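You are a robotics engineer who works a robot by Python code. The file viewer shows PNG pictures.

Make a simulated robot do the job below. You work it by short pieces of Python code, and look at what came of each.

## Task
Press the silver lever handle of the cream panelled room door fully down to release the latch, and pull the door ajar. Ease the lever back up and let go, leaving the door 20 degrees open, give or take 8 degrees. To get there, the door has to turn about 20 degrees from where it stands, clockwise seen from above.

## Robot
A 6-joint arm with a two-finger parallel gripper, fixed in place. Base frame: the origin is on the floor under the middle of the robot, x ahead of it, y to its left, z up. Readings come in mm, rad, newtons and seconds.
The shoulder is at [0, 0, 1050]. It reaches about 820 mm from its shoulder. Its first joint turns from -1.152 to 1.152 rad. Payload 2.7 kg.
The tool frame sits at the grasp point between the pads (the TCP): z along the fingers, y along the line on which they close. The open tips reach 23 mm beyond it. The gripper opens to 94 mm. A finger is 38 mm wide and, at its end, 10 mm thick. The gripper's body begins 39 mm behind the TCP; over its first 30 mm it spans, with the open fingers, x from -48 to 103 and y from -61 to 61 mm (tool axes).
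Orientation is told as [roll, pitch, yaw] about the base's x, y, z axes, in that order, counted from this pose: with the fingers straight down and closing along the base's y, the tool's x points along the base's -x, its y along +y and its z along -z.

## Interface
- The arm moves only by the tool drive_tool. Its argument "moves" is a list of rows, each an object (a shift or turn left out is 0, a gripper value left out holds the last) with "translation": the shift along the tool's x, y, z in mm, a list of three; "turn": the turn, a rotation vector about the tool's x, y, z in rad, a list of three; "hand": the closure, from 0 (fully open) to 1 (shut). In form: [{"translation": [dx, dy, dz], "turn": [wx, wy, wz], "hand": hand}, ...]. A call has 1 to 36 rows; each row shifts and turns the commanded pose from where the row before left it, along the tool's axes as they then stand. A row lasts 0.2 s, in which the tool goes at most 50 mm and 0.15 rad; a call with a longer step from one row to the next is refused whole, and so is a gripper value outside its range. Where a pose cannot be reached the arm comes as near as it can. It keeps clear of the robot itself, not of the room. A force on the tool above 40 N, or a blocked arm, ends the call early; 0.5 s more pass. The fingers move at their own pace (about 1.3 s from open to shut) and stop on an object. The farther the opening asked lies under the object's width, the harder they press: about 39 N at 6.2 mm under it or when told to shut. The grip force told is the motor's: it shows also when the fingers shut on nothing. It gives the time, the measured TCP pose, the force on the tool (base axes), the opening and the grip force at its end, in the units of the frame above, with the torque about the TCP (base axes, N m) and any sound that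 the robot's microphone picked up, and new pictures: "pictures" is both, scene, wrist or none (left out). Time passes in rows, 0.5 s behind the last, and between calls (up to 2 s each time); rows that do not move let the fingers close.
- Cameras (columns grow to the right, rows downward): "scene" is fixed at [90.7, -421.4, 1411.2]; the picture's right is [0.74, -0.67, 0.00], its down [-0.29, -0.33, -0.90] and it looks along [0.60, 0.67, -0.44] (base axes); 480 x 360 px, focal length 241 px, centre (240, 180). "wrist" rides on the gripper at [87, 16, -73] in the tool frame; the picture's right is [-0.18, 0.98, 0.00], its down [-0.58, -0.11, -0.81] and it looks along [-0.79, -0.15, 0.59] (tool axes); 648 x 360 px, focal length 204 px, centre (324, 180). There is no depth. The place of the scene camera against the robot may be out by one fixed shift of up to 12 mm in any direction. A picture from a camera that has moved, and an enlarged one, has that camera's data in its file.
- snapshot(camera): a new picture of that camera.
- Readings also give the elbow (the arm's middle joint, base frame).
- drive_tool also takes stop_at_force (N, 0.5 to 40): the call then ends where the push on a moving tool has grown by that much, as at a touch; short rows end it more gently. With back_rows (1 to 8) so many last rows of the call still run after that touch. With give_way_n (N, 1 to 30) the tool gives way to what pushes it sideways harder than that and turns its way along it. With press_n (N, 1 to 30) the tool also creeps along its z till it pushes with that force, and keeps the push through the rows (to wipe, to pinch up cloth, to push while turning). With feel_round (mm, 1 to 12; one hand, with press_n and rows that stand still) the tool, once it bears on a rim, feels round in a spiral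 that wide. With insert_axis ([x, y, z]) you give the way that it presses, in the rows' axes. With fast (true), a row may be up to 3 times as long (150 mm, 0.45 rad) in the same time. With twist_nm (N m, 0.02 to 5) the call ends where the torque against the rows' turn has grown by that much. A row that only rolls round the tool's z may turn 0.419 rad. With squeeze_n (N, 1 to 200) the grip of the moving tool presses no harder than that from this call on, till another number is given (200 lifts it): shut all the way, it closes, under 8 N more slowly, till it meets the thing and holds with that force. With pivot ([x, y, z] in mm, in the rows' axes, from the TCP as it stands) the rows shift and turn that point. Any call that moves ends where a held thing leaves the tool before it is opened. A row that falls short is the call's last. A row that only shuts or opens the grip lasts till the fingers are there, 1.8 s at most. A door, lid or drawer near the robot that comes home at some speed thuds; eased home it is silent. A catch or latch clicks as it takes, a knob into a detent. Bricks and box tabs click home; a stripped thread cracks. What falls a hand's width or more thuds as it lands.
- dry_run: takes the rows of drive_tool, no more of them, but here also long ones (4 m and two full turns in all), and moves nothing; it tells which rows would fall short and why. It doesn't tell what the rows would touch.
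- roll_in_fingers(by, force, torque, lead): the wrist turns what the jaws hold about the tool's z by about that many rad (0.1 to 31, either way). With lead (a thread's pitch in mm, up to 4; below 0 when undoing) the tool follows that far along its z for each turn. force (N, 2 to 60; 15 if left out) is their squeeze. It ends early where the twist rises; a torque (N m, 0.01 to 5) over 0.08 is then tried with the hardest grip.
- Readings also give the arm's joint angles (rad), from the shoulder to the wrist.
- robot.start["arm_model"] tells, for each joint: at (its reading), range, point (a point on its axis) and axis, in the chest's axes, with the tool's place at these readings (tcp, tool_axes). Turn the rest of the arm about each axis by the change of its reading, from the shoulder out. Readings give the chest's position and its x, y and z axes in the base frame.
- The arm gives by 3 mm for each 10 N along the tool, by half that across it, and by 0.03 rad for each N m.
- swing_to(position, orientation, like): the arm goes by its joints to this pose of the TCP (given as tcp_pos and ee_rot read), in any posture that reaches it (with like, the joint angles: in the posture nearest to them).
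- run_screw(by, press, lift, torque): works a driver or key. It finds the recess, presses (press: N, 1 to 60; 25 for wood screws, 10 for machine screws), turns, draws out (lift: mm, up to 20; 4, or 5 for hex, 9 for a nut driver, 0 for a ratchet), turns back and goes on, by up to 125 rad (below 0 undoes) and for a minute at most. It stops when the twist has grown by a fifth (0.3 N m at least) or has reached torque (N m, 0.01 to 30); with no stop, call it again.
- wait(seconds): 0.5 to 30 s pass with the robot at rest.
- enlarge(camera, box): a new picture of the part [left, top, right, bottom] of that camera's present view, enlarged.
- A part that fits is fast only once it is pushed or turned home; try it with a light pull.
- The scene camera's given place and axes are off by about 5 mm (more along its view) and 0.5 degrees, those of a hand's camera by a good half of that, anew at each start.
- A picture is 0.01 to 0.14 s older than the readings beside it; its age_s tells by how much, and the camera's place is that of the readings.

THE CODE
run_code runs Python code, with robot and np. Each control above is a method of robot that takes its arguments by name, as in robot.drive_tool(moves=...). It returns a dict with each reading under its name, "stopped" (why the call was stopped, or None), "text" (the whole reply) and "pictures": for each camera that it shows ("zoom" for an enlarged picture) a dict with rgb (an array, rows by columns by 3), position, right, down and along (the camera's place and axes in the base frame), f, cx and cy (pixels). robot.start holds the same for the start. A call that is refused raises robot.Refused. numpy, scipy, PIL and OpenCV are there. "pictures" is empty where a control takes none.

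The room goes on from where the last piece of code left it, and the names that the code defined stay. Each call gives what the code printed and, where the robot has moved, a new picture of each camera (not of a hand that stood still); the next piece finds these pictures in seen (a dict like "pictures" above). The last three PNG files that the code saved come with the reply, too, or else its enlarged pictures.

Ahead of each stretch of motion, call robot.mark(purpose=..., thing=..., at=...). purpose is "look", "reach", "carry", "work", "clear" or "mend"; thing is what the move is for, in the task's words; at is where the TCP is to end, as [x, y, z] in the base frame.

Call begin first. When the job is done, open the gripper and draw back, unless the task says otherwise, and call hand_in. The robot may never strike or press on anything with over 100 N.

Request:
begin()

```text
The code runs in /workdir/runs/start0.
clock: 0.0
tcp_pos: [414.5, 17.0, 1201.5]
ee_rot: [0.002, 0.001, 0.0]
contact_force: [1.4, 1.3, -0.7]
torque: [0.02, 0.02, 0.01]
gripper_width: 93.9
grip_force: 0.1
joint angles: [-0.157, 0.197, 0.0, 1.41, 0.0, 1.532, 0.157]
elbow: [87.9, 15.2, 1358.2]
chest position: [0.4, 0.6, 1049.9]
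chest axes: [[1.0, -0.0002, 0.0], [0.0002, 1.0, 0.0], [0.0, 0.0, 1.0]]
at 0 s; pictures: scene, wrist
```

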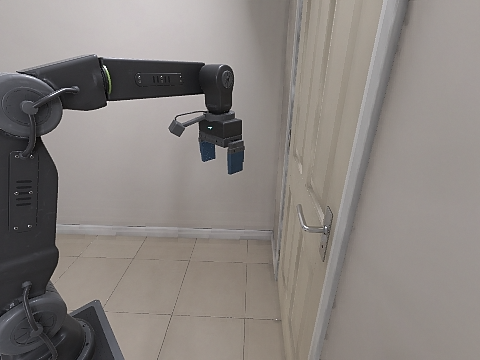

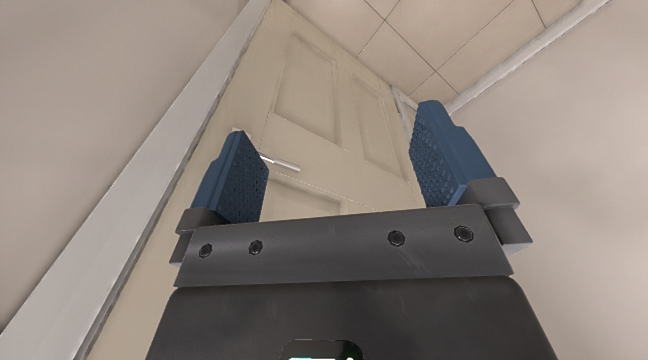

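```python
s=robot.start
for k,v in s.items():
    if k!='pictures': print(k,v)
for c,p in s['pictures'].items():
    print(c,{k:v for k,v in p.items() if k!='rgb'})
z1=robot.enlarge(camera='scene',box=[280,190,360,270])
z2=robot.enlarge(camera='wrist',box=[220,110,340,200])
z3=robot.enlarge(camera='scene',box=[240,0,480,360])
```

```text
stopped None
text clock: 0.0
tcp_pos: [414.5, 17.0, 1201.5]
ee_rot: [0.002, 0.001, 0.0]
contact_force: [1.4, 1.3, -0.7]
torque: [0.02, 0.02, 0.01]
gripper_width: 93.9
grip_force: 0.1
joint angles: [-0.157, 0.197, 0.0, 1.41, 0.0, 1.532, 0.157]
elbow: [87.9, 15.2, 1358.2]
chest position: [0.4, 0.6, 1049.9]
chest axes: [[1.0, -0.0002, 0.0], [0.0002, 1.0, 0.0], [0.0, 0.0, 1.0]]
clock 0.0
tcp_pos [414.5, 17.0, 1201.5]
ee_rot [0.002, 0.001, 0.0]
contact_force [1.4, 1.3, -0.7]
torque [0.02, 0.02, 0.01]
gripper_width 93.9
grip_force 0.1
joint angles [-0.157, 0.197, 0.0, 1.41, 0.0, 1.532, 0.157]
elbow [87.9, 15.2, 1358.2]
chest position [0.4, 0.6, 1049.9]
chest axes [[1.0, -0.0002, 0.0], [0.0002, 1.0, 0.0], [0.0, 0.0, 1.0]]
arm_model {'at': [-0.15778, 0.19792, 0.0, 1.41075, 0.00087, 1.53205, 0.15725], 'range': [[-1.11701, 1.11701], [-1.46608, 2.05949], [0.0, 0.0], [0.03491, 2.56563], [-2.86234, 2.86234], [-2.00713, 2.00713], [-3.00197, 3.00197]], 'point': [[0.0, 0.0, -117.0], [0.0, 0.0, 0.0], [18.6, 3.0, 94.1], [89.5, 14.2, 308.2], [191.6, 30.5, 332.5], [413.9, 16.6, 324.3], [414.0, 16.7, 259.3]], 'axis': [[0.0, 0.0, -1.0], [-0.1571, 0.9876, 0.0], [0.0, 0.0, 0.0], [-0.1571, 0.9876, 0.0], [0.9869, 0.157, -0.0378], [-0.1571, 0.9876, 0.0008], [0.0008, 0.0009, -1.0]], 'slides': [False, False, False, False, False, False, False], 'tcp': [414.1, 16.8, 152.3], 'tool_axes': [[-1.0, -0.0004, -0.0008], [-0.0004, 1.0, 0.0009], [0.0008, 0.0009, -1.0]]}
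scene {'position': array([  90.7, -421.4, 1411.2]), 'right': array([ 0.7432, -0.6691,  0.    ]), 'down': array([-0.2934, -0.3258, -0.8988]), 'along': array([ 0.6014,  0.6679, -0.4385]), 'f': 240.9, 'cx': 240.0, 'cy': 180.0, 'age_s': 0.036}
wrist {'position': array([ 328. ,   32.6, 1275. ]), 'right': array([0.1851, 0.9827, 0.0017]), 'down': array([ 0.581 , -0.1109,  0.8064]), 'along': array([ 0.7926, -0.1483, -0.5915]), 'f': 203.5, 'cx': 324.0, 'cy': 180.0, 'age_s': 0.035}
at 0 s; pictures: 002_zoom.png, 003_zoom.png, 004_zoom.png
```

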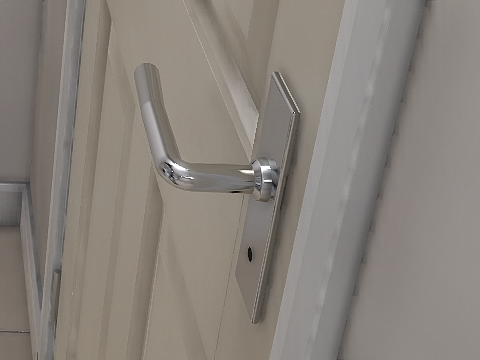

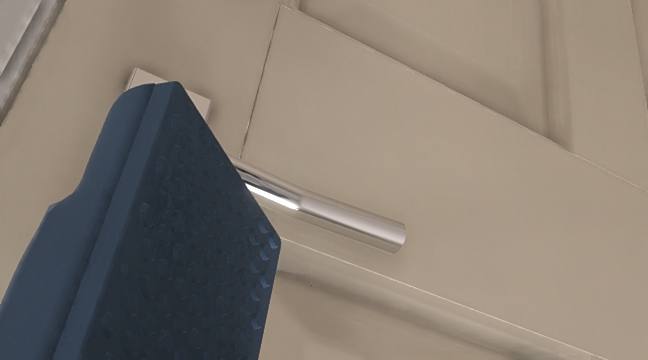

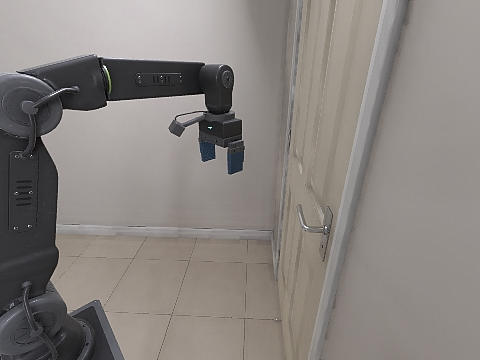

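```python
from PIL import Image
def ray(p,u,v):
    d=p['along']+p['right']*(u-p['cx'])/p['f']+p['down']*(v-p['cy'])/p['f']
    return np.array(p['position'],float),d/np.linalg.norm(d)
def tri(*rs):
    A=np.zeros((3,3));b=np.zeros(3)
    for o,d in rs:
        M=np.eye(3)-np.outer(d,d);A+=M;b+=M@o
    x=np.linalg.solve(A,b)
    return x,[round(float(np.linalg.norm(np.cross(x-o,d))),1) for o,d in rs]
def proj(p,x):
    r=np.array(x)-p['position'];z=r@p['along']
    return np.array([p['cx']+p['f']*(r@p['right'])/z,p['cy']+p['f']*(r@p['down'])/z])
def onz(r,z=0):
    o,d=r;return o+d*(z-o[2])/d[2]
Z1=z1['pictures']['zoom'];Z2=z2['pictures']['zoom']
for Z in(Z1,Z2):print({k:v for k,v in Z.items() if k!='rgb'},Z['rgb'].shape)
print('tip',tri(ray(Z1,146,68),ray(Z2,402,238)))
S0=s['pictures']['scene'];W0=s['pictures']['wrist']
za=robot.enlarge(camera='scene',box=[230,220,350,360])['pictures']['zoom']
zb=robot.enlarge(camera='wrist',box=[340,40,460,130])['pictures']['zoom']
zc=robot.enlarge(camera='wrist',box=[220,0,340,90])['pictures']['zoom']
```

```text
{'position': array([  90.7, -421.4, 1411.2]), 'right': array([ 0.7432, -0.6691,  0.    ]), 'down': array([-0.2934, -0.3258, -0.8988]), 'along': array([ 0.6014,  0.6679, -0.4385]), 'f': 1084.1, 'cx': -120.0, 'cy': -45.0, 'age_s': 0.036} (360, 480, 3)
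{'position': array([ 328. ,   32.6, 1275. ]), 'right': array([0.1851, 0.9827, 0.0017]), 'down': array([ 0.581 , -0.1109,  0.8064]), 'along': array([ 0.7926, -0.1483, -0.5915]), 'f': 813.9, 'cx': 500.0, 'cy': 280.0, 'age_s': 0.035} (360, 648, 3)
tip (array([ 639.03422334,  -76.41962858, 1016.61047828]), [5.9, 5.9])
at 0 s; pictures: 005_zoom.png, 006_zoom.png, 007_zoom.png
```

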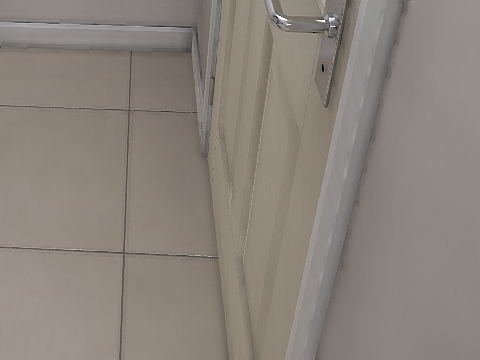

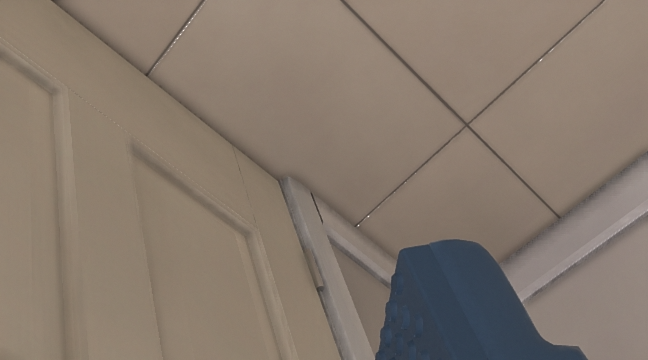

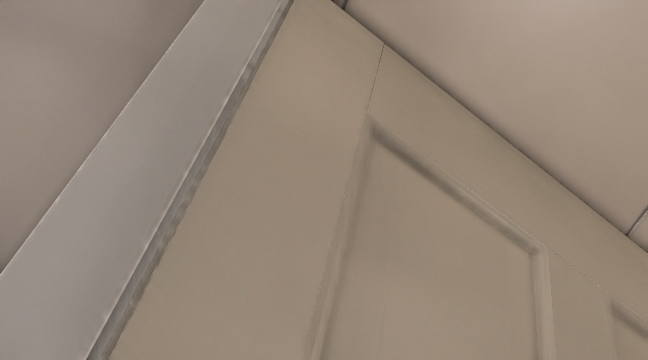

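```python
np.set_printoptions(precision=3,suppress=True)
for nm,Z,pts in [('zb',zb,[(55,0),(147,75),(233,146),(279,181),(289,177),(312,194),(358,226),(467,125),(558,217)]),('zc',zc,[(333,0),(384,44),(628,234)]),('za',za,[(207,157),(218,257),(229,358),(124,253),(129,110),(197,113)])]:
    for u,v in pts: print(nm,u,v,onz(ray(Z,u,v),0),onz(ray(Z,u,v),8))
for Z,n in((za,'a'),(zb,'b')):
    print({k:v for k,v in Z.items() if k!='rgb'})
ze=robot.enlarge(camera='scene',box=[255,230,315,290])['pictures']['zoom']
zf=robot.enlarge(camera='scene',box=[260,100,320,160])['pictures']['zoom']
zg=robot.enlarge(camera='scene',box=[285,195,345,265])['pictures']['zoom']
```

```text
zb 55 0 [773.819  -0.477   0.   ] [771.021  -0.269   8.   ]
zb 147 75 [893.39  117.211   0.   ] [889.842 116.68    8.   ]
zb 233 146 [1022.662  243.079    0.   ] [1018.303  241.758    8.   ]
zb 279 181 [1094.418  317.631    0.   ] [1089.609  315.843    8.   ]
zb 289 177 [1090.541  333.053    0.   ] [1085.756  331.168    8.   ]
zb 312 194 [1127.27   372.411    0.   ] [1122.255  370.279    8.   ]
zb 358 226 [1200.917  454.932    0.   ] [1195.44   452.282    8.   ]
zb 467 125 [1056.556  595.089    0.   ] [1051.985  591.559    8.   ]
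zb 558 217 [1246.479  783.738    0.   ] [1240.716  779.025    8.   ]
zc 333 0 [ 563.08 -213.4     0.  ] [ 561.605 -211.857    8.   ]
zc 384 44 [ 614.691 -165.746    0.   ] [ 612.892 -164.501    8.   ]
zc 628 234 [892.291 118.73    0.   ] [888.75 118.19   8.  ]
za 207 157 [1116.773  319.109    0.   ] [1110.956  314.911    8.   ]
za 218 257 [911.622 112.564   0.   ] [906.968 109.537   8.   ]
za 229 358 [758.826 -40.949   0.   ] [755.038 -43.106   8.   ]
za 124 253 [752.747 268.966   0.   ] [748.994 265.052   8.   ]
za 129 110 [1075.733  592.412    0.   ] [1070.149  586.665    8.   ]
za 197 113 [1220.505  445.707    0.   ] [1214.1    440.792    8.   ]
{'position': array([  90.7, -421.4, 1411.2]), 'right': array([ 0.743, -0.669,  0.   ]), 'down': array([-0.293, -0.326, -0.899]), 'along': array([ 0.601,  0.668, -0.439]), 'f': 619.5, 'cx': 111.4, 'cy': -102.9, 'age_s': 0.036}
{'position': array([ 328. ,   32.6, 1275. ]), 'right': array([0.185, 0.983, 0.002]), 'down': array([ 0.581, -0.111,  0.806]), 'along': array([ 0.793, -0.148, -0.592]), 'f': 813.9, 'cx': 20.0, 'cy': 560.0, 'age_s': 0.035}
at 0 s; pictures: 008_zoom.png, 009_zoom.png, 010_zoom.png
```

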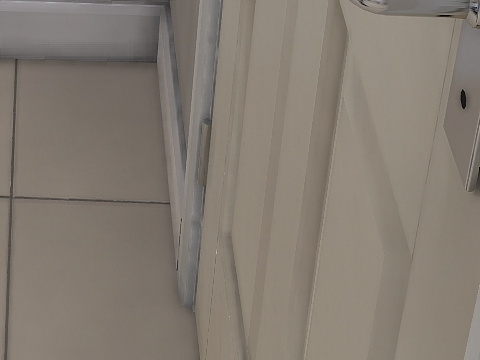

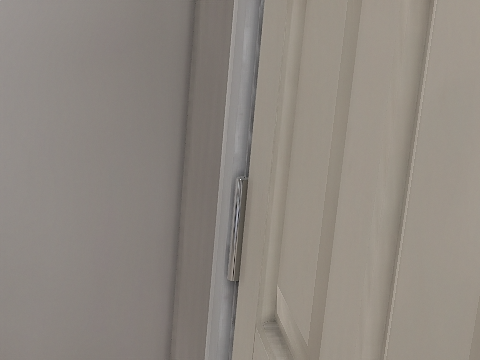

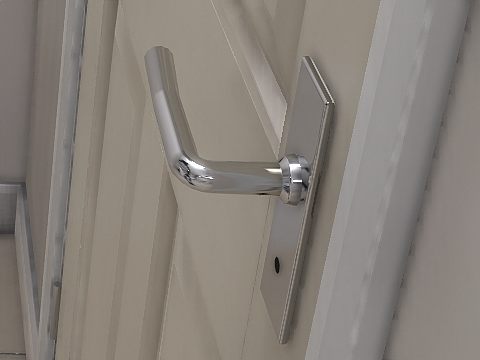

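```python
from scipy.spatial.transform import Rotation as Rot, Slerp
t=np.array([1,1,0])/2**.5;n=np.array([1,-1,0])/2**.5;up=np.array([0,0,1.])
def tn(p):return np.array([p@t,p@n,p[2]])
for zz in(1010,1017,1024):
  for nm,u,v in[('tip',157,52),('corner',188,176),('neck base',284,178),('rose',300,180)]:
    print(zz,nm,tn(onz(ray(zg,u,v),zz)))
R0=np.diag([-1.,1,-1])
def Rof(r): return Rot.from_euler('xyz',r['ee_rot']).as_matrix()@R0
def rows_from(p0,Ra,poses,hands=None):
    rows=[];p=np.array(p0,float);R=Ra
    for i,(q,Q) in enumerate(poses):
        row={'translation':(R.T@(q-p)).tolist(),'turn':Rot.from_matrix(R.T@Q).as_rotvec().tolist()}
        if hands is not None: row['hand']=float(hands[i])
        rows.append(row);p=q;R=Q
    return rows
Rg=np.column_stack([-t,np.cross(n,-t),n]);print(Rg)
p0=np.array(s['tcp_pos']);Rs=Rof(s)
print(Rot.from_matrix(Rs.T@Rg).magnitude())
pre=t*362+n*410+up*1017;print(pre)
N=18
sl=Slerp([0,1],Rot.from_matrix([Rs,Rg]))
def ease(N,k=3):
    w=np.minimum(np.minimum(np.arange(1,N+1),np.arange(N,0,-1))/k,1);return np.cumsum(w)/w.sum()
es=np.clip(ease(N),0,1)
poses=[(p0+(pre-p0)*e,sl(e).as_matrix()) for e in es]
rows=rows_from(p0,Rs,poses,0.4*es)
print(robot.dry_run(moves=rows)['text'])
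```

```text
1010 tip [ 418.07   512.412 1010.   ]
1010 corner [ 296.387  508.271 1010.   ]
1010 neck base [ 297.311  557.743 1010.   ]
1010 rose [ 296.059  565.591 1010.   ]
1017 tip [ 406.696  509.789 1017.   ]
1017 corner [ 287.136  505.721 1017.   ]
1017 neck base [ 288.044  554.329 1017.   ]
1017 rose [ 286.813  562.041 1017.   ]
1024 tip [ 395.322  507.167 1024.   ]
1024 corner [ 277.885  503.171 1024.   ]
1024 neck base [ 278.776  550.916 1024.   ]
1024 rose [ 277.568  558.49  1024.   ]
[[-0.707  0.     0.707]
 [-0.707  0.    -0.707]
 [-0.    -1.     0.   ]]
1.719855135763419
[ 545.886  -33.941 1017.   ]
every row is in reach
at 0 s; pictures: scene, wrist
```

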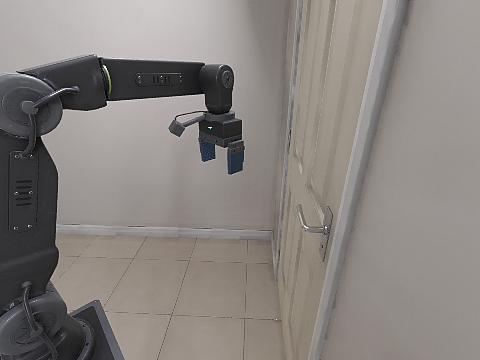

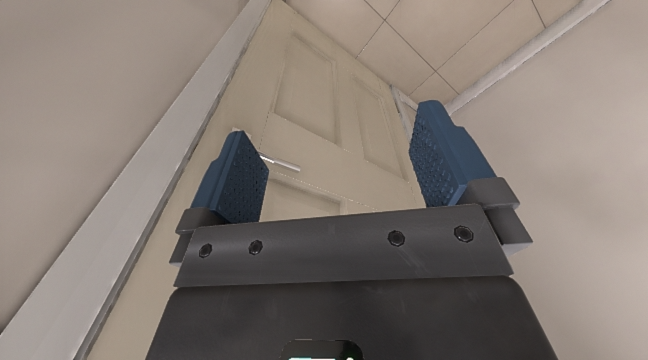

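```python
from scipy.optimize import least_squares
am=s['arm_model']
def fk(q):
    p=np.array(am['tcp']);R=np.array(am['tool_axes']).T
    for i in range(6,-1,-1):
        a=np.array(am['axis'][i])
        if not a.any():continue
        M=Rot.from_rotvec(a/np.linalg.norm(a)*(q[i]-am['at'][i])).as_matrix();c=np.array(am['point'][i])
        p=c+M@(p-c);R=M@R
    return p+np.array([0,0,1050]),R
def ik(p,R,q0):
    def f(x):
        q=np.insert(x,2,0);a,A=fk(q);return np.r_[(a-p)/200,Rot.from_matrix(A.T@R).as_rotvec()]
    r=least_squares(f,np.delete(q0,2));return np.insert(r.x,2,0),r.cost
H=t*994+n*543
def grasp_pose(lev,door,sp,g,R=Rg):
    # lever down: +t goes toward -z
    L=Rot.from_rotvec(np.cross(t,-up)*lev).as_matrix();D=Rot.from_rotvec(-up*door).as_matrix()
    p=sp+L@(g-sp);p=H+D@(p-H);return p,D@L@R
sp=t*282+n*503+up*1017;g=t*362+n*503+up*1017
q=np.array(s['joint angles'])
for P,R in poses[2::3]+[grasp_pose(np.radians(a),np.radians(b),sp,g) for a,b in[(0,0),(20,0),(45,0),(45,10),(45,20),(20,20),(0,20)]]:
    q,c=ik(P,R,q);print(P,q,round(c,6))
print(ik(P-R[:,2]*100,R,q))
```

```text
[ 430.923   10.632 1178.438] [-0.213  0.209  0.     1.511 -0.197  1.382  0.169] 0.0
[ 455.558    1.081 1143.844] [-0.274  0.236  0.     1.684 -0.534  1.163  0.28 ] 0.0
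[ 480.193   -8.471 1109.25 ] [-0.293  0.296  0.     1.855 -0.961  1.003  0.52 ] 0.0
[ 504.828  -18.022 1074.656] [-0.261  0.406  0.     1.975 -1.467  0.985  0.846] 0.0
[ 529.463  -27.573 1040.062] [-0.195  0.573  0.     2.007 -1.923  1.139  1.107] 0.0
[ 545.886  -33.941 1017.   ] [-0.141  0.71   0.     1.976 -2.164  1.303  1.197] 0.0
[ 611.647  -99.702 1017.   ] [ 0.02   0.832  0.     1.712 -2.281  1.152  1.129] 0.0
[ 608.236 -103.114  989.638] [ 0.029  0.886  0.     1.713 -2.308  1.186  0.829] 0.0
[ 595.079 -116.271  960.431] [ 0.062  0.93   0.     1.748 -2.362  1.229  0.466] 0.0
[526.982 -24.269 960.431] [-0.227  0.871  0.     1.915 -1.933  1.44   0.453] 0.0
[475.896  78.16  960.431] [-0.535  0.909  0.     1.828 -1.48   1.61   0.382] 0.0
[492.759  86.024 989.638] [-0.531  0.875  0.     1.765 -1.488  1.616  0.722] 0.0
[ 497.132   88.063 1017.   ] [-0.529  0.824  0.     1.755 -1.492  1.62   1.01 ] 0.0
(array([-0.743,  0.867,  0.   ,  1.662, -1.317,  1.745,  0.981]), np.float64(8.416834580653837e-28))
at 0 s; pictures: none, as the robot has not moved
```

```python
robot.mark(purpose='reach',thing='silver lever handle',at=pre.tolist())
rows=rows_from(p0,Rs,poses,0.35*es)
r=robot.drive_tool(moves=rows,pictures='both');print(r['text'])
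W1=r['pictures']['wrist'];S1=r['pictures']['scene']
y1=robot.enlarge(camera='scene',box=[240,170,350,270])['pictures']['zoom']
```

```text
clock: 4.0
tcp_pos: [545.7, -34.4, 1018.2]
ee_rot: [-1.572, -0.006, 0.791]
contact_force: [0.0, -0.2, 0.6]
torque: [0.0, 0.03, 0.01]
gripper_width: 61.5
grip_force: 0.0
joint angles: [-0.138, 0.707, 0.0, 1.979, -2.173, 1.302, 1.204]
elbow: [226.8, 32.1, 1270.9]
joints allow a turn about the tool's z of: [1.745, -4.189]
chest position: [0.4, 0.6, 1049.9]
chest axes: [[1.0, 0.0, 0.0], [0.0, 1.0, 0.0], [0.0, 0.0, 1.0]]
at 4 s; pictures: scene, wrist, 014_zoom.png
```

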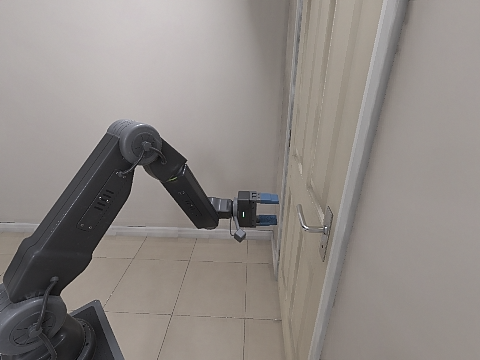

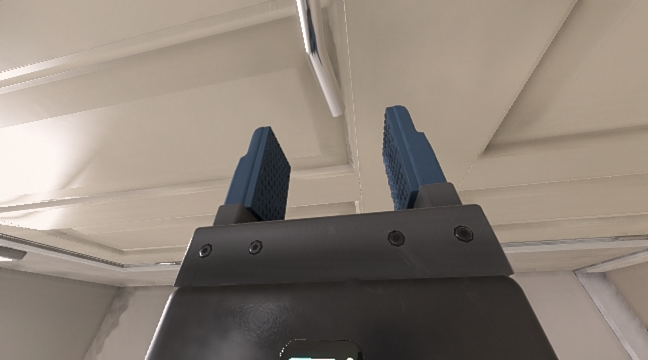

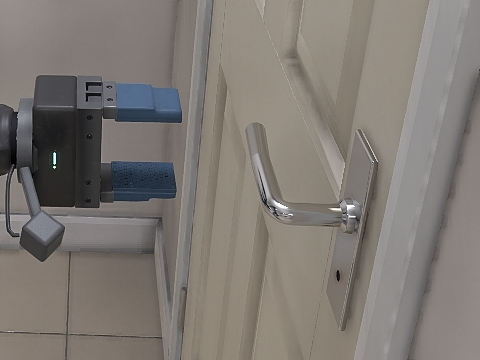

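```python
y2=robot.enlarge(camera='wrist',box=[240,0,420,130])['pictures']['zoom']
y3=robot.enlarge(camera='wrist',box=[100,230,208,290])['pictures']['zoom']
y4=robot.enlarge(camera='wrist',box=[500,220,648,300])['pictures']['zoom']
for Z in(y2,y3,y4):print({k:v for k,v in Z.items() if k!='rgb'})
```

```text
{'position': array([ 432.6,  -46. , 1001.1]), 'right': array([ 0.136,  0.134, -0.982]), 'down': array([-0.163,  0.98 ,  0.111]), 'along': array([0.977, 0.145, 0.155]), 'f': 563.5, 'cx': 307.4, 'cy': 498.5, 'age_s': 0.046}
{'position': array([ 432.6,  -46. , 1001.1]), 'right': array([ 0.136,  0.134, -0.982]), 'down': array([-0.163,  0.98 ,  0.111]), 'along': array([0.977, 0.145, 0.155]), 'f': 1220.9, 'cx': 1344.0, 'cy': -300.0, 'age_s': 0.046}
{'position': array([ 432.6,  -46. , 1001.1]), 'right': array([ 0.136,  0.134, -0.982]), 'down': array([-0.163,  0.98 ,  0.111]), 'along': array([0.977, 0.145, 0.155]), 'f': 890.9, 'cx': -770.6, 'cy': -170.3, 'age_s': 0.046}
at 4 s; pictures: 016_zoom.png, 017_zoom.png, 018_zoom.png
```

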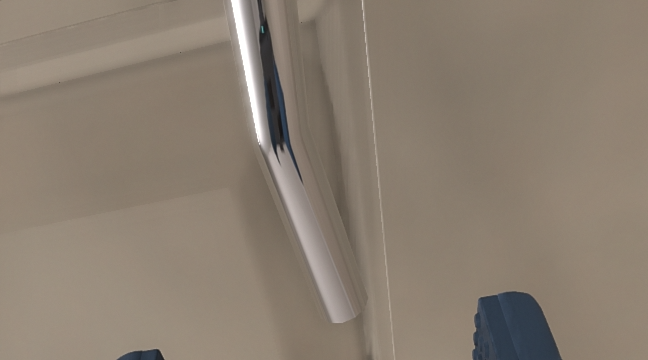

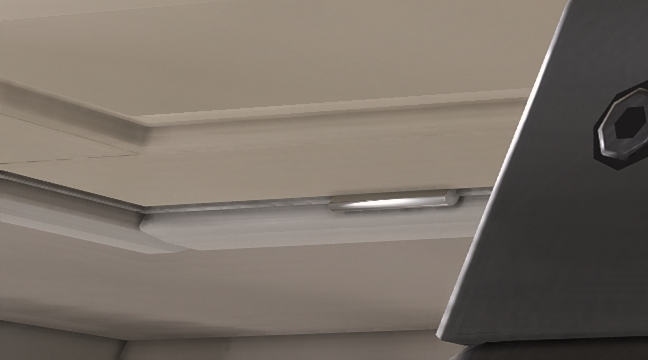

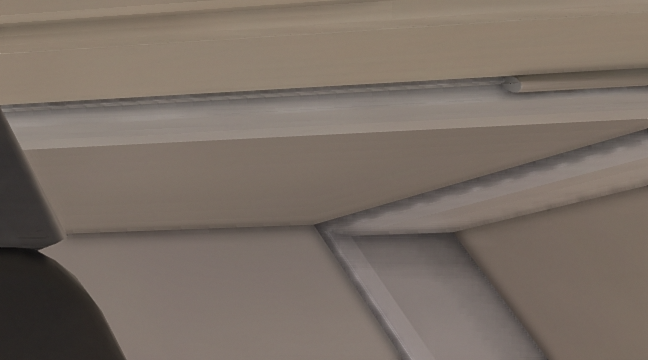

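```python
for nm,a,b in[('tip',(345,311),(402,238)),('bend',(281,143),(303,202))]:
    x,e=tri(ray(y2,*a),ray(Z2,*b));print(nm,x,tn(x),e,'in scene',proj(zg,x))
def onn(r,nn):
    o,d=r;return o+d*(nn-o@n)/(d@n)
for nn in(490,495,500,505):
    print(nn,[tn(onn(ray(y2,*a),nn)) for a in[(345,311),(281,143),(262,0),(228,0),(297,0)]])
# scene offset by finger tips
R1=Rof(r);p1=np.array(r['tcp_pos'])
import cv2
im=cv2.resize(y1['rgb'],None,fx=3,fy=3,interpolation=cv2.INTER_CUBIC)
for sx in(-19,19):
  for sy in(-30.75,30.75):
    u=proj(y1,p1+R1@np.array([sx,sy,23]))*3;cv2.circle(im,(int(u[0]),int(u[1])),3,(255,0,0),-1)
Image.fromarray(im).save('a.png')
Image.fromarray(cv2.resize(Z2['rgb'][40:290,100:450],None,fx=3,fy=3,interpolation=cv2.INTER_CUBIC)).save('b.png')
print('hinge',tri(ray(y4,512,86),ray(zb,321,287)),tri(ray(y4,512,86),ray(zb,321,287),ray(ze,207,121)))
```

```text
tip [ 636.675  -78.    1011.039] [ 395.042  505.352 1011.039] [1.8, 1.8] in scene [151.699  70.917]
bend [ 590.742 -113.357 1019.996] [ 337.563  497.873 1019.996] [3.0, 3.0] in scene [156.748 113.924]
490 [array([ 381.91 ,  490.   , 1010.391]), array([ 331.346,  490.   , 1019.173]), array([ 304.425,  490.   , 1016.902]), array([ 303.089,  490.   , 1023.791]), array([ 305.8  ,  490.   , 1009.811])]
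495 [array([ 385.49 ,  495.   , 1010.697]), array([ 333.258,  495.   , 1019.769]), array([ 305.449,  495.   , 1017.423]), array([ 304.069,  495.   , 1024.54 ]), array([ 306.87 ,  495.   , 1010.099])]
500 [array([ 389.071,  500.   , 1011.004]), array([ 335.171,  500.   , 1020.365]), array([ 306.474,  500.   , 1017.945]), array([ 305.05 ,  500.   , 1025.288]), array([ 307.939,  500.   , 1010.386])]
505 [array([ 392.651,  505.   , 1011.31 ]), array([ 337.083,  505.   , 1020.961]), array([ 307.498,  505.   , 1018.466]), array([ 306.03 ,  505.   , 1026.037]), array([ 309.009,  505.   , 1010.673])]
hinge (array([1117.701,  331.434,  254.416]), [0.4, 0.4]) (array([1104.95 ,  322.918,  279.193]), [7.2, 5.8, 12.4])
at 4 s; pictures: a.png, b.png
```

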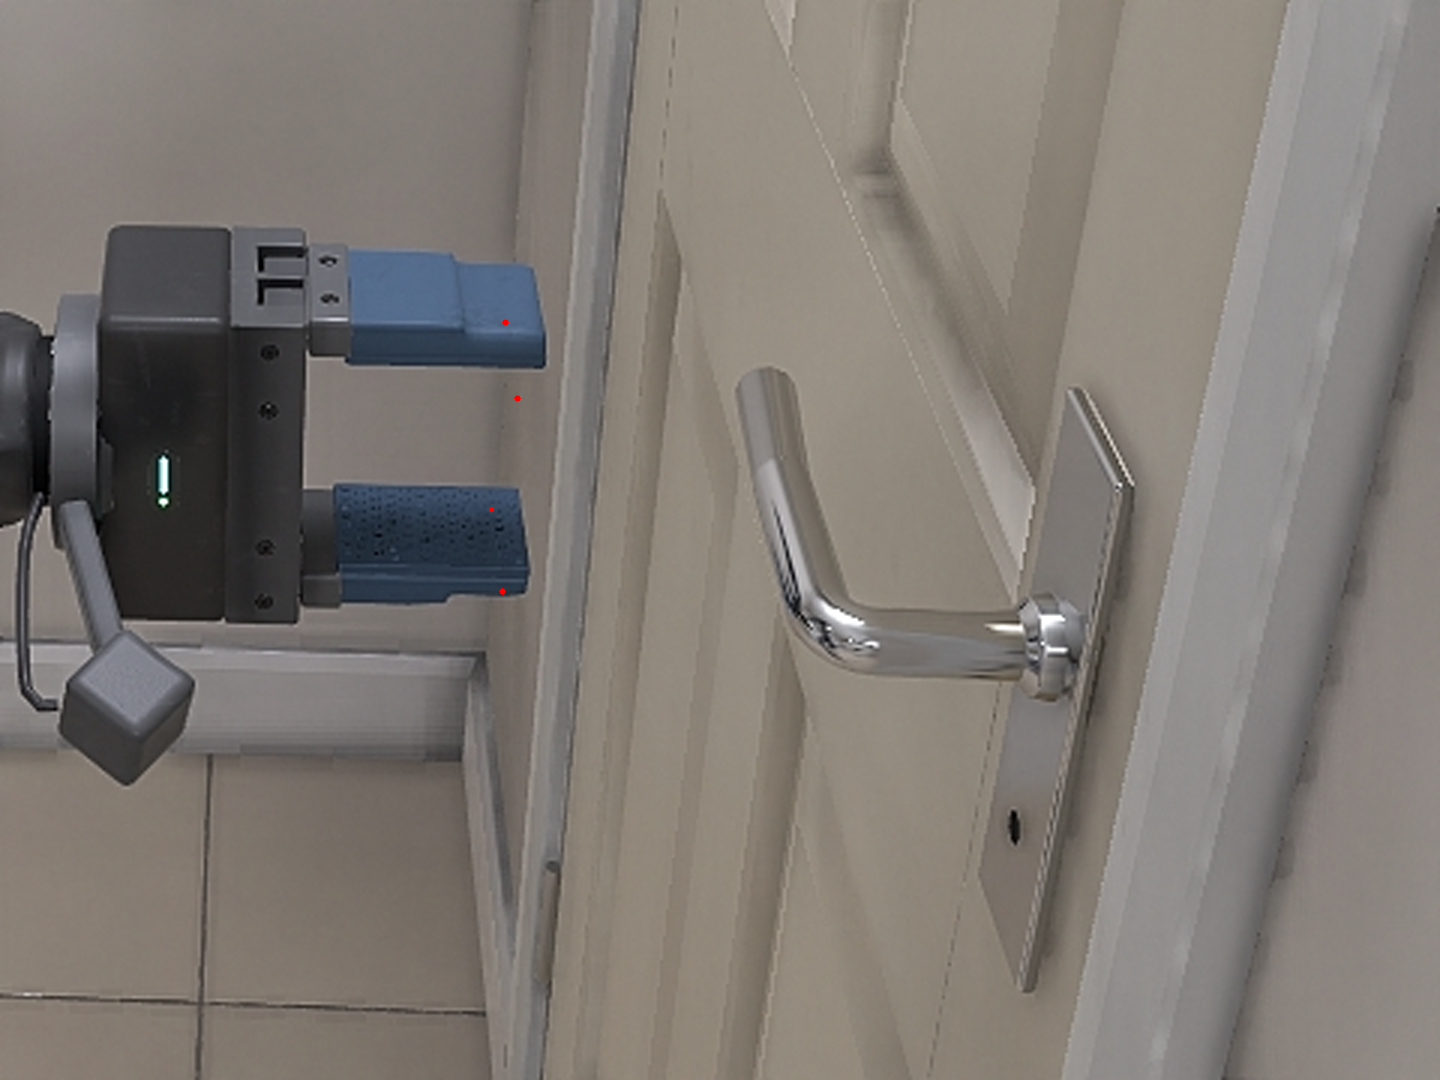

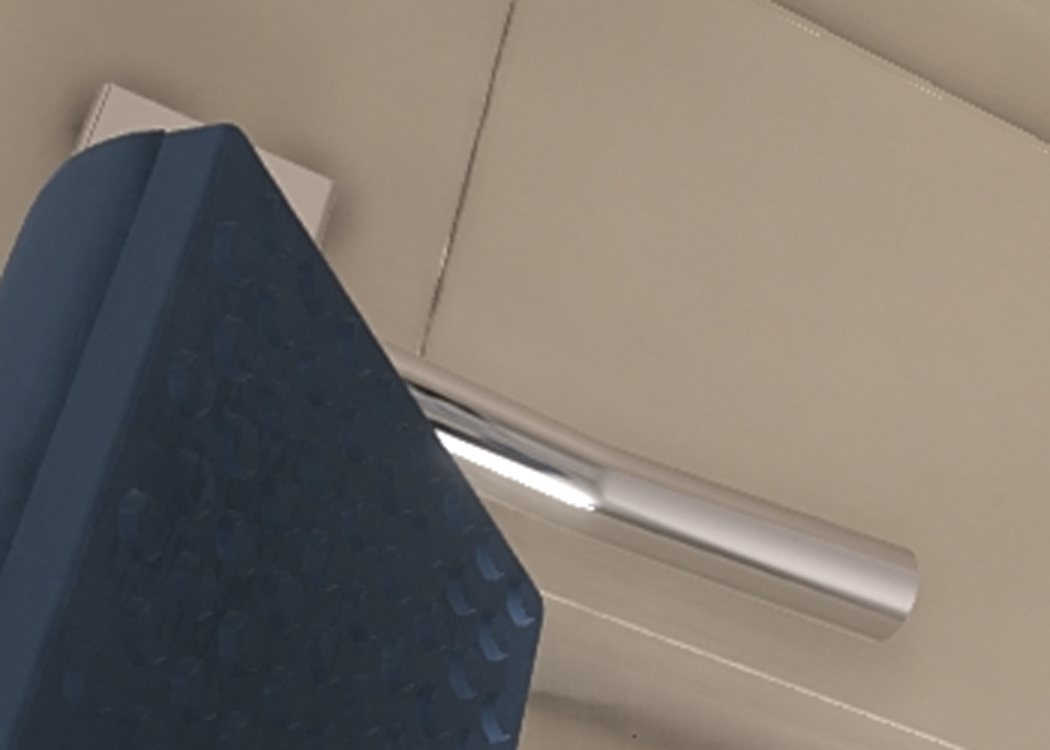

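```python
dist=(p1-y1['position'])@y1['along']
off=-(26/3*y1['right']-27/3*y1['down'])*dist/y1['f'];print(off,tn(off))
def cor(Z):
    Z=dict(Z);Z['position']=Z['position']+off;return Z
c1=cor(y1)
for nm,a,b,c in[('tip',(345,311),(400,238),(764/3,388/3)),('bend',(281,141),(299,203),(779/3,478/3))]:
    x,e=tri(ray(y2,*a),ray(Z2,*b),ray(c1,*c));print(nm,tn(x),e)
    x,e=tri(ray(y2,*a),ray(c1,*c));print(nm,tn(x),e)
for nm,b,c in[('plate bottom near',(100+110/3,40+84/3),(1022/3,990/3)),('plate bottom far',(100+333/3,40+179/3),(979/3,875/3))]:
    x,e=tri(ray(Z2,*b),ray(c1,*c));print(nm,tn(x),e)
for zz in(1012,1015,1018):
    print(zz,[tn(onz(ray(c1,u/3,v/3),zz)) for u,v in[(880,641),(1020,646),(1065,648),(805,580)]])
for nn in (548,552,556):
    print(nn,[tn(onn(ray(c1,u/3,v/3),nn)) for u,v in[(1022,990),(979,875),(1070,390),(1120,487)]])
    print('  w',[tn(onn(ray(Z2,100+u/3,40+v/3),nn)) for u,v in[(110,84),(333,179)]])
```

```text
[-7.376  2.326 -6.57 ] [-3.571 -6.861 -6.57 ]
tip [ 393.61   502.811 1012.32 ] [2.3, 1.0, 1.5]
tip [ 392.172  502.2   1012.464] [1.8, 1.8]
bend [ 336.343  496.283 1021.016] [3.0, 2.2, 1.3]
bend [ 334.171  495.298 1021.117] [1.8, 1.8]
plate bottom near [255.132 550.748 927.601] [0.0, 0.0]
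plate bottom far [294.916 549.677 928.074] [0.0, 0.0]
1012 [array([ 281.681,  510.965, 1012.   ]), array([ 281.496,  544.354, 1012.   ]), array([ 281.283,  555.006, 1012.   ]), array([ 305.574,  497.276, 1012.   ])]
1015 [array([ 277.715,  509.776, 1015.   ]), array([ 277.532,  542.91 , 1015.   ]), array([ 277.32,  553.48, 1015.  ]), array([ 301.426,  496.191, 1015.   ])]
1018 [array([ 273.75 ,  508.586, 1018.   ]), array([ 273.568,  541.465, 1018.   ]), array([ 273.357,  551.954, 1018.   ]), array([ 297.278,  495.107, 1018.   ])]
548 [array([248.257, 548.   , 934.222]), array([290.331, 548.   , 932.172]), array([ 290.075,  548.   , 1079.424]), array([ 250.008,  548.   , 1079.613])]
  w [array([255.145, 548.   , 930.445]), array([294.721, 548.   , 929.789])]
552 [array([258.338, 552.   , 924.456]), array([301.286, 552.   , 922.364]), array([ 301.024,  552.   , 1072.673]), array([ 260.125,  552.   , 1072.866])]
  w [array([255.147, 552.   , 926.381]), array([295.19 , 552.   , 925.717])]
556 [array([268.419, 556.   , 914.691]), array([312.24 , 556.   , 912.556]), array([ 311.973,  556.   , 1065.922]), array([ 270.243,  556.   , 1066.119])]
  w [array([255.148, 556.   , 922.317]), array([295.659, 556.   , 921.645])]
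at 4 s; pictures: none, as the robot has not moved
```

```python
H=t*1010+n*550
sp=t*275+n*504+up*1016.5;g=t*365+n*504+up*1016.3
ax=np.cross(t,-up)
Rg2=Rot.from_rotvec(ax*np.radians(8.3)).as_matrix()@Rg
sl=Slerp([0,1],Rot.from_matrix([Rg,Rg2]))
es=np.clip(ease(7),0,1)
ps=[(pre+(g-pre)*e,sl(min(1,e*1.4)).as_matrix()) for e in es]
rows=rows_from(pre,Rg,ps,0.35+0.2*es)+[{'hand':1.0}]
robot.mark(purpose='reach',thing='silver lever handle',at=g.tolist())
r=robot.drive_tool(moves=rows,pictures='both');print(r['text'])
print(tn(np.array(r['tcp_pos'])),tn(np.array(r['contact_force'])),tn(np.array(r['torque'])))
y5=robot.enlarge(camera='scene',box=[260,180,360,270])['pictures']['zoom']
```

```text
clock: 6.9
tcp_pos: [614.1, -101.0, 1019.9]
ee_rot: [-1.575, 0.15, 0.782]
contact_force: [0.3, 0.6, 2.1]
torque: [-0.04, -0.04, -0.02]
gripper_width: 15.6
grip_force: 39.5
joint angles: [0.019, 0.838, 0.0, 1.696, -2.278, 1.15, 0.972]
elbow: [257.1, -8.1, 1243.5]
joints allow a turn about the tool's z of: [1.92, -3.84]
chest position: [0.4, 0.6, 1049.9]
chest axes: [[1.0, 0.0, 0.0], [0.0, 1.0, 0.0], [0.0, 0.0, 1.0]]
[ 362.816  505.652 1019.9  ] [ 0.636 -0.212  2.1  ] [-0.057  0.    -0.02 ]
at 7 s; pictures: scene, wrist, 020_zoom.png
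```

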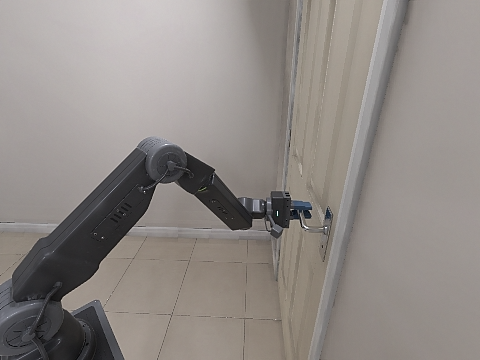

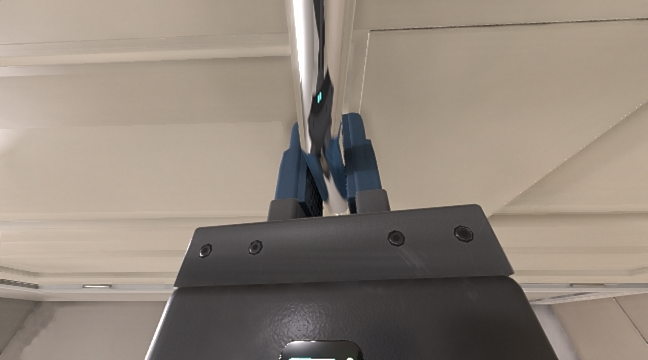

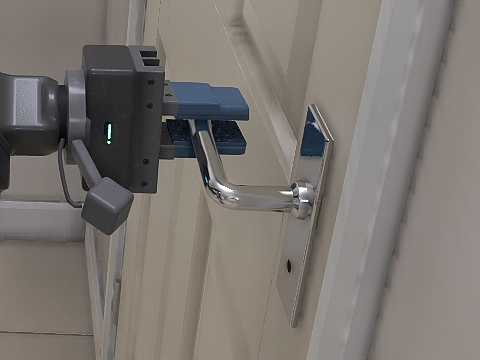

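```python
rg=r;W2=r['pictures']['wrist']
g=np.array(r['tcp_pos']);RG=Rof(r)
sp=t*275+n*(g@n)+up*1019
def gp(a,b):return grasp_pose(np.radians(a),np.radians(b),sp,g,RG)
def rep(r):
    p=np.array(r['tcp_pos']);R=Rof(r)
    print(r['text'])
    print('tn',tn(p),'F tool',R.T@np.array(r['contact_force']),'T tool',R.T@np.array(r['torque']),'rot',np.degrees(tn(Rot.from_matrix(R@RG.T).as_rotvec())))
    d=tn(p-sp);print('lever ang',np.degrees(np.arctan2(-d[2],d[0])),'rad',np.hypot(d[0],d[2]))
angs=[2,6,10,14,18,22,25]
robot.mark(purpose='work',thing='silver lever handle',at=gp(25,0)[0].tolist())
r=robot.drive_tool(moves=rows_from(*gp(0,0),[gp(a,0) for a in angs]),stop_at_force=30,pictures='both');rep(r)
y6=robot.enlarge(camera='scene',box=[260,180,360,270])['pictures']['zoom']
```

```text
clock: 9.0
tcp_pos: [608.5, -105.0, 980.4]
ee_rot: [-1.576, 0.576, 0.783]
contact_force: [-3.5, -2.8, 4.6]
torque: [0.1, 0.07, 0.06]
gripper_width: 15.6
grip_force: 38.7
joint angles: [0.035, 0.909, 0.0, 1.703, -2.318, 1.197, 0.616]
elbow: [272.1, -10.0, 1223.1]
joints allow a turn about the tool's z of: [2.269, -3.491]
chest position: [0.3, 0.6, 1049.9]
chest axes: [[1.0, 0.0, 0.0001], [0.0, 1.0, 0.0], [-0.0001, 0.0, 1.0]]
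tn [356.028 504.521 980.4  ] F tool [ 6.242 -1.433 -0.477] T tool [-0.068 -0.116  0.022] rot [  0.017 -24.408   0.077]
lever ang 25.47205518690382 rad 89.75265801030815
at 9 s; pictures: scene, wrist, 023_zoom.png
```

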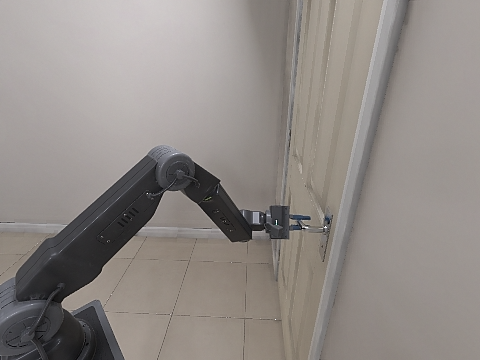

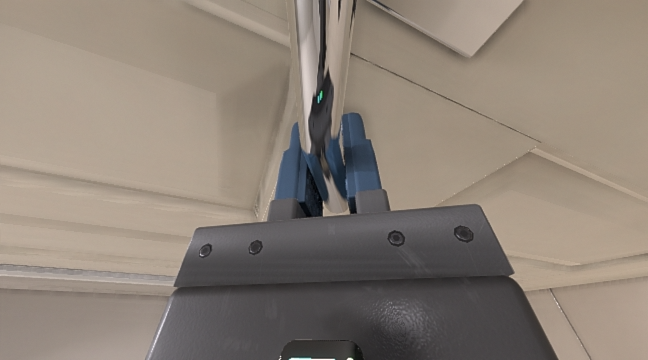

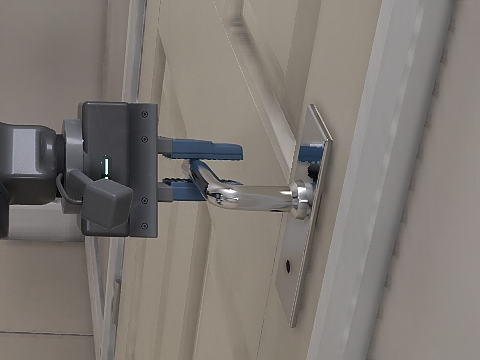

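```python
pc=np.array(r['tcp_pos']);Rc=Rof(r)
sp=t*274.5+n*(g@n)+up*1019
def lev(p,R,a):return grasp_pose(np.radians(a),0,sp,p,R)
ps=[lev(pc,Rc,a) for a in np.arange(2.5,35.1,2.5)]
robot.mark(purpose='work',thing='silver lever handle',at=lev(pc,Rc,18)[0].tolist())
r=robot.drive_tool(moves=rows_from(pc,Rc,ps),stop_at_force=9,pictures='both');rep(r)
y6=robot.enlarge(camera='scene',box=[260,180,360,270])['pictures']['zoom']
```

```text
clock: 11.4
tcp_pos: [599.8, -116.2, 960.0]
ee_rot: [-1.593, 0.847, 0.775]
contact_force: [1.2, 0.1, 1.0]
torque: [0.27, -0.22, 0.07]
gripper_width: 15.6
grip_force: 38.7
joint angles: [0.063, 0.944, 0.0, 1.728, -2.374, 1.236, 0.403]
elbow: [276.0, -19.0, 1216.6]
joints allow a turn about the tool's z of: [2.618, -3.316]
chest position: [0.4, 0.6, 1049.9]
chest axes: [[1.0, 0.0, 0.0], [0.0, 1.0, 0.0], [0.0, 0.0, 1.0]]
stopped in row 10: the force on the tool changed by as much as was asked; the commanded pose now lies on the row's line, as far along as the tool got
tn [341.957 506.288 960.   ] F tool [ 0.135 -1.34   0.798] T tool [ 0.027 -0.068  0.348] rot [ -0.649 -39.939   0.119]
lever ang 41.17402427384207 rad 89.61821901479574
at 11 s; pictures: scene, wrist, 026_zoom.png
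```

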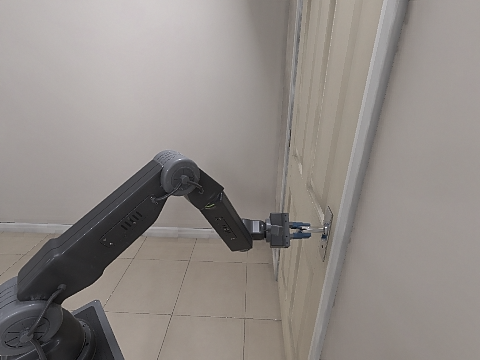

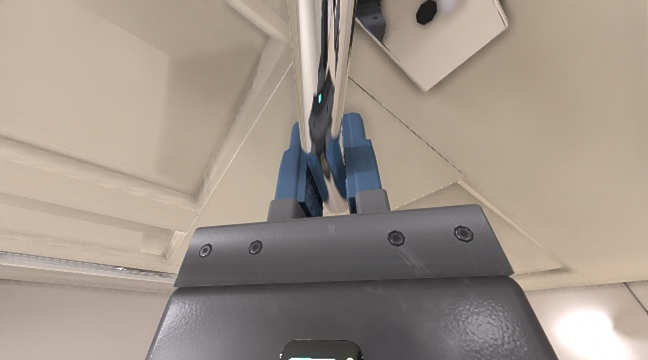

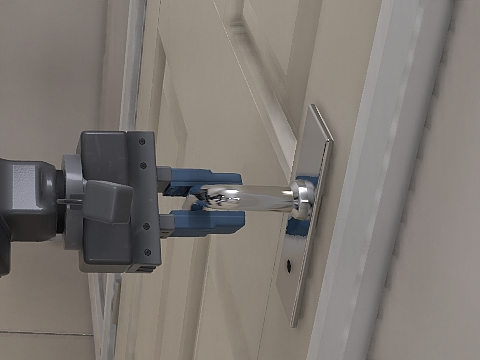

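```python
pc=np.array(r['tcp_pos']);Rc=Rof(r)
ps=[(lev(pc,Rc,a)[0],lev(pc,Rc,a*0.6)[1]) for a in (1.5,3.0)]
robot.mark(purpose='work',thing='silver lever handle',at=ps[-1][0].tolist())
r=robot.drive_tool(moves=rows_from(pc,Rc,ps),pictures='both');rep(r)
```

```text
clock: 12.0
tcp_pos: [599.9, -116.2, 960.0]
ee_rot: [-1.596, 0.848, 0.776]
contact_force: [1.2, 5.2, 3.6]
torque: [0.75, -0.64, -0.02]
gripper_width: 15.6
grip_force: 39.0
joint angles: [0.063, 0.944, 0.0, 1.728, -2.375, 1.237, 0.403]
elbow: [276.0, -19.0, 1216.6]
joints allow a turn about the tool's z of: [2.618, -3.316]
chest position: [0.3, 0.7, 1049.9]
chest axes: [[1.0, 0.0, 0.0001], [0.0, 1.0, -0.0001], [-0.0001, 0.0001, 1.0]]
tn [342.028 506.359 960.   ] F tool [-0.276 -5.826 -2.725] T tool [-0.073 -0.027  0.983] rot [ -0.822 -39.997   0.258]
lever ang 41.14427960518437 rad 89.67145597734408
at 12 s; pictures: scene, wrist
```

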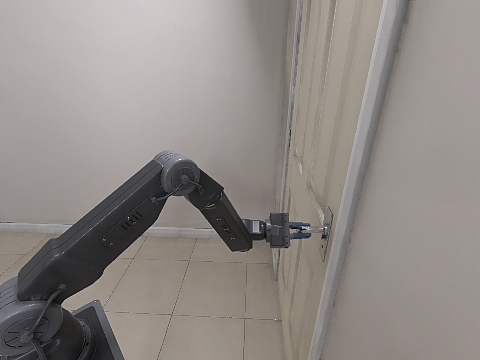

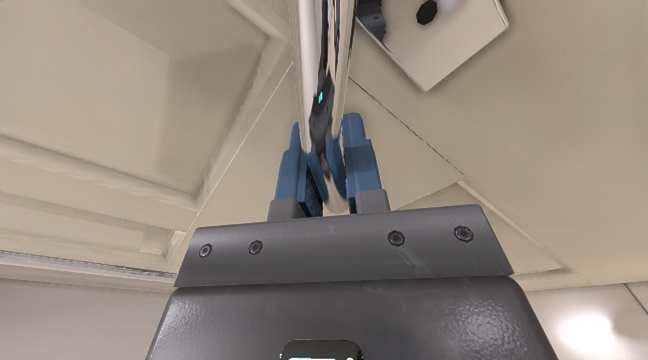

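```python
pD=np.array(r['tcp_pos']);RD=Rof(r);W3=r['pictures']['wrist']
Rcmd=lev(pD,RD,1.7)[1]
def door(p,R,b):return grasp_pose(0,np.radians(b),sp,p,R)
ps=[door(pD,Rcmd,b) for b in (0.3,0.7,1.5,2.3,3.1,3.9,4.7,5.5)]
robot.mark(purpose='work',thing='cream panelled room door',at=ps[-1][0].tolist())
r=robot.drive_tool(moves=rows_from(pD,Rcmd,ps),stop_at_force=22,pictures='both');rep(r)
def dang(p,p0=None):
    a=(pD if p0 is None else p0)-H;b=p-H
    return np.degrees(np.arctan2(a[1]*b[0]-a[0]*b[1],a[:2]@b[:2])),np.linalg.norm(b[:2])-np.linalg.norm(a[:2])
print(dang(np.array(r['tcp_pos'])))
```

```text
clock: 14.9
tcp_pos: [560.3, -65.6, 960.7]
ee_rot: [-1.598, 0.85, 0.673]
contact_force: [6.0, 4.8, 6.6]
torque: [0.65, -0.71, -0.13]
gripper_width: 15.6
grip_force: 38.8
joint angles: [-0.089, 0.901, 0.0, 1.852, -2.149, 1.37, 0.396]
elbow: [266.8, 24.3, 1227.8]
joints allow a turn about the tool's z of: [2.618, -3.316]
chest position: [0.4, 0.7, 1049.9]
chest axes: [[1.0, 0.0, 0.0], [0.0, 1.0, -0.0001], [0.0, 0.0001, 1.0]]
tn [349.806 442.578 960.7  ] F tool [ -0.113 -10.125   0.262] T tool [-0.141  0.063  0.959] rot [  1.143 -40.121  -5.343]
lever ang 37.746231587048364 rad 95.23571895833616
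(np.float64(5.503739347712207), np.float64(-0.5199071995940585))
at 15 s; pictures: scene, wrist
```

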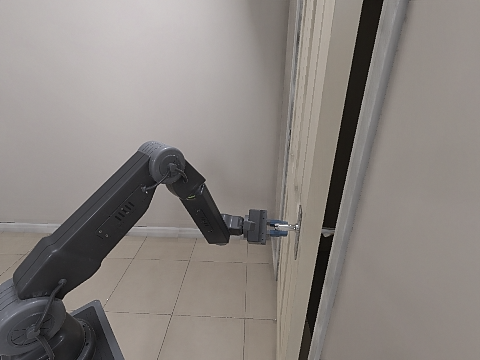

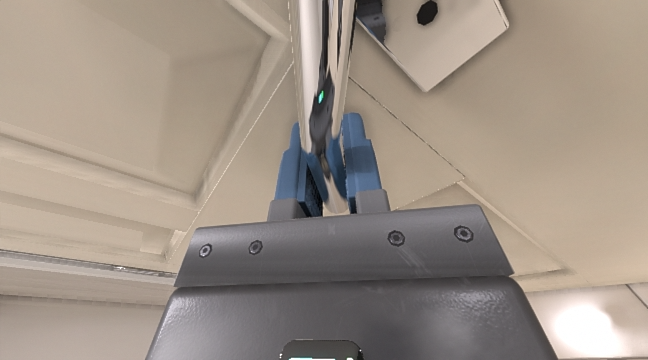

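```python
H=t*1010+n*545
pc=np.array(r['tcp_pos']);b0=dang(pc)[0]
es=np.clip(ease(15,4),0,1)
def full(a,b):
    p,R=lev(pD,RD,a);return door(p,R,b)
ps=[full(1.7-1.2*min(1,e*3),b0+(20-b0)*e) for e in es]
rows=rows_from(*full(1.7,b0),ps)
print(robot.dry_run(moves=rows)['text'])
robot.mark(purpose='work',thing='cream panelled room door',at=ps[-1][0].tolist())
r=robot.drive_tool(moves=rows,pictures='both');rep(r)
print(dang(np.array(r['tcp_pos'])))
```

```text
every row is in reach
clock: 18.3
tcp_pos: [480.1, 82.9, 960.4]
ee_rot: [-1.595, 0.847, 0.414]
contact_force: [7.7, 2.5, 4.5]
torque: [0.18, -0.44, -0.43]
gripper_width: 15.6
grip_force: 39.2
joint angles: [-0.538, 0.929, 0.0, 1.798, -1.484, 1.628, 0.311]
elbow: [234.4, 138.4, 1221.7]
joints allow a turn about the tool's z of: [2.618, -3.316]
chest position: [0.5, 0.6, 1049.9]
chest axes: [[1.0, 0.0, -0.0001], [0.0, 1.0, 0.0], [0.0001, 0.0, 1.0]]
tn [398.101 280.863 960.4  ] F tool [-1.963 -8.994  1.027] T tool [-0.314  0.305  0.468] rot [  6.464 -39.63  -19.661]
lever ang 25.36589878333075 rad 136.7888749986401
(np.float64(20.037560173244216), np.float64(-2.614335688665051))
at 18 s; pictures: scene, wrist
```

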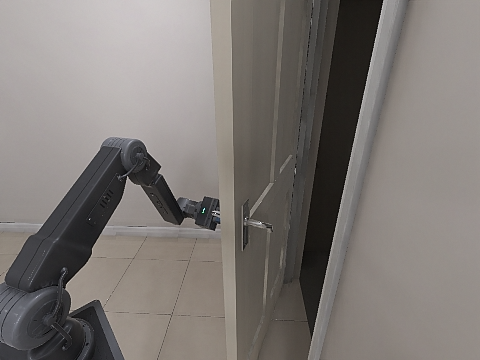

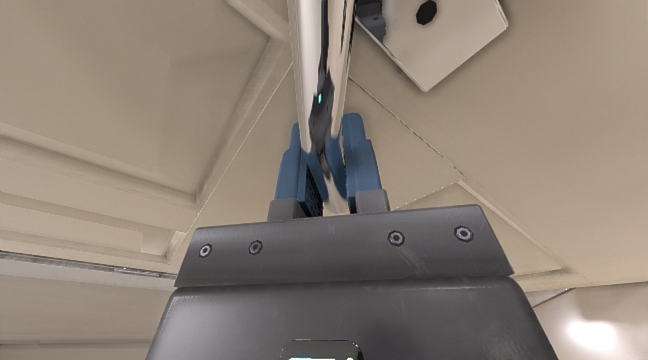

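```python
pc=np.array(r['tcp_pos']);Rc=Rof(r);b=dang(pc)[0]
sh=pc-full(0,b)[0]
es=np.clip(ease(13,3),0,1)
def upose(e):
    p=full(-41.3*e,b)[0]+sh;R=full(0.5-40.2*e,b)[1]
    spb=door(sp,RD,b)[0]+sh
    u=(p-spb)/np.linalg.norm(p-spb)
    return p-u*1.2*e+Rc[:,1]*2.5*max(0,1-e*4),R
print(upose(1)[0],door(g,RG,b)[0]+sh)
ps=[upose(e) for e in es]
robot.mark(purpose='work',thing='silver lever handle',at=ps[-1][0].tolist())
r=robot.drive_tool(moves=rows_from(*upose(0),ps),pictures='both');rep(r)
print(dang(np.array(r['tcp_pos']),g))
y7=robot.enlarge(camera='scene',box=[180,170,300,260])['pictures']['zoom']
```

```text
[ 499.083   91.747 1019.64 ] [ 498.649   92.314 1020.3  ]
clock: 21.2
tcp_pos: [499.6, 91.9, 1017.5]
ee_rot: [-1.591, 0.165, 0.419]
contact_force: [7.5, 2.3, 0.0]
torque: [-0.07, -0.15, -0.35]
gripper_width: 15.6
grip_force: 39.0
joint angles: [-0.532, 0.845, 0.0, 1.723, -1.491, 1.648, 0.833]
elbow: [220.9, 134.6, 1241.6]
joints allow a turn about the tool's z of: [2.094, -3.84]
chest position: [0.6, 0.7, 1049.9]
chest axes: [[1.0, 0.0, -0.0002], [0.0, 1.0, -0.0001], [0.0002, 0.0001, 1.0]]
tn [ 418.254  288.287 1017.5  ] F tool [-7.681 -1.26   0.976] T tool [0.066 0.368 0.101] rot [ -0.736  -1.017 -20.654]
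lever ang 0.5978320807618616 rad 143.76148674647973
(np.float64(19.97303125259384), np.float64(-3.3474978887268207))
at 21 s; pictures: scene, wrist, 036_zoom.png
```

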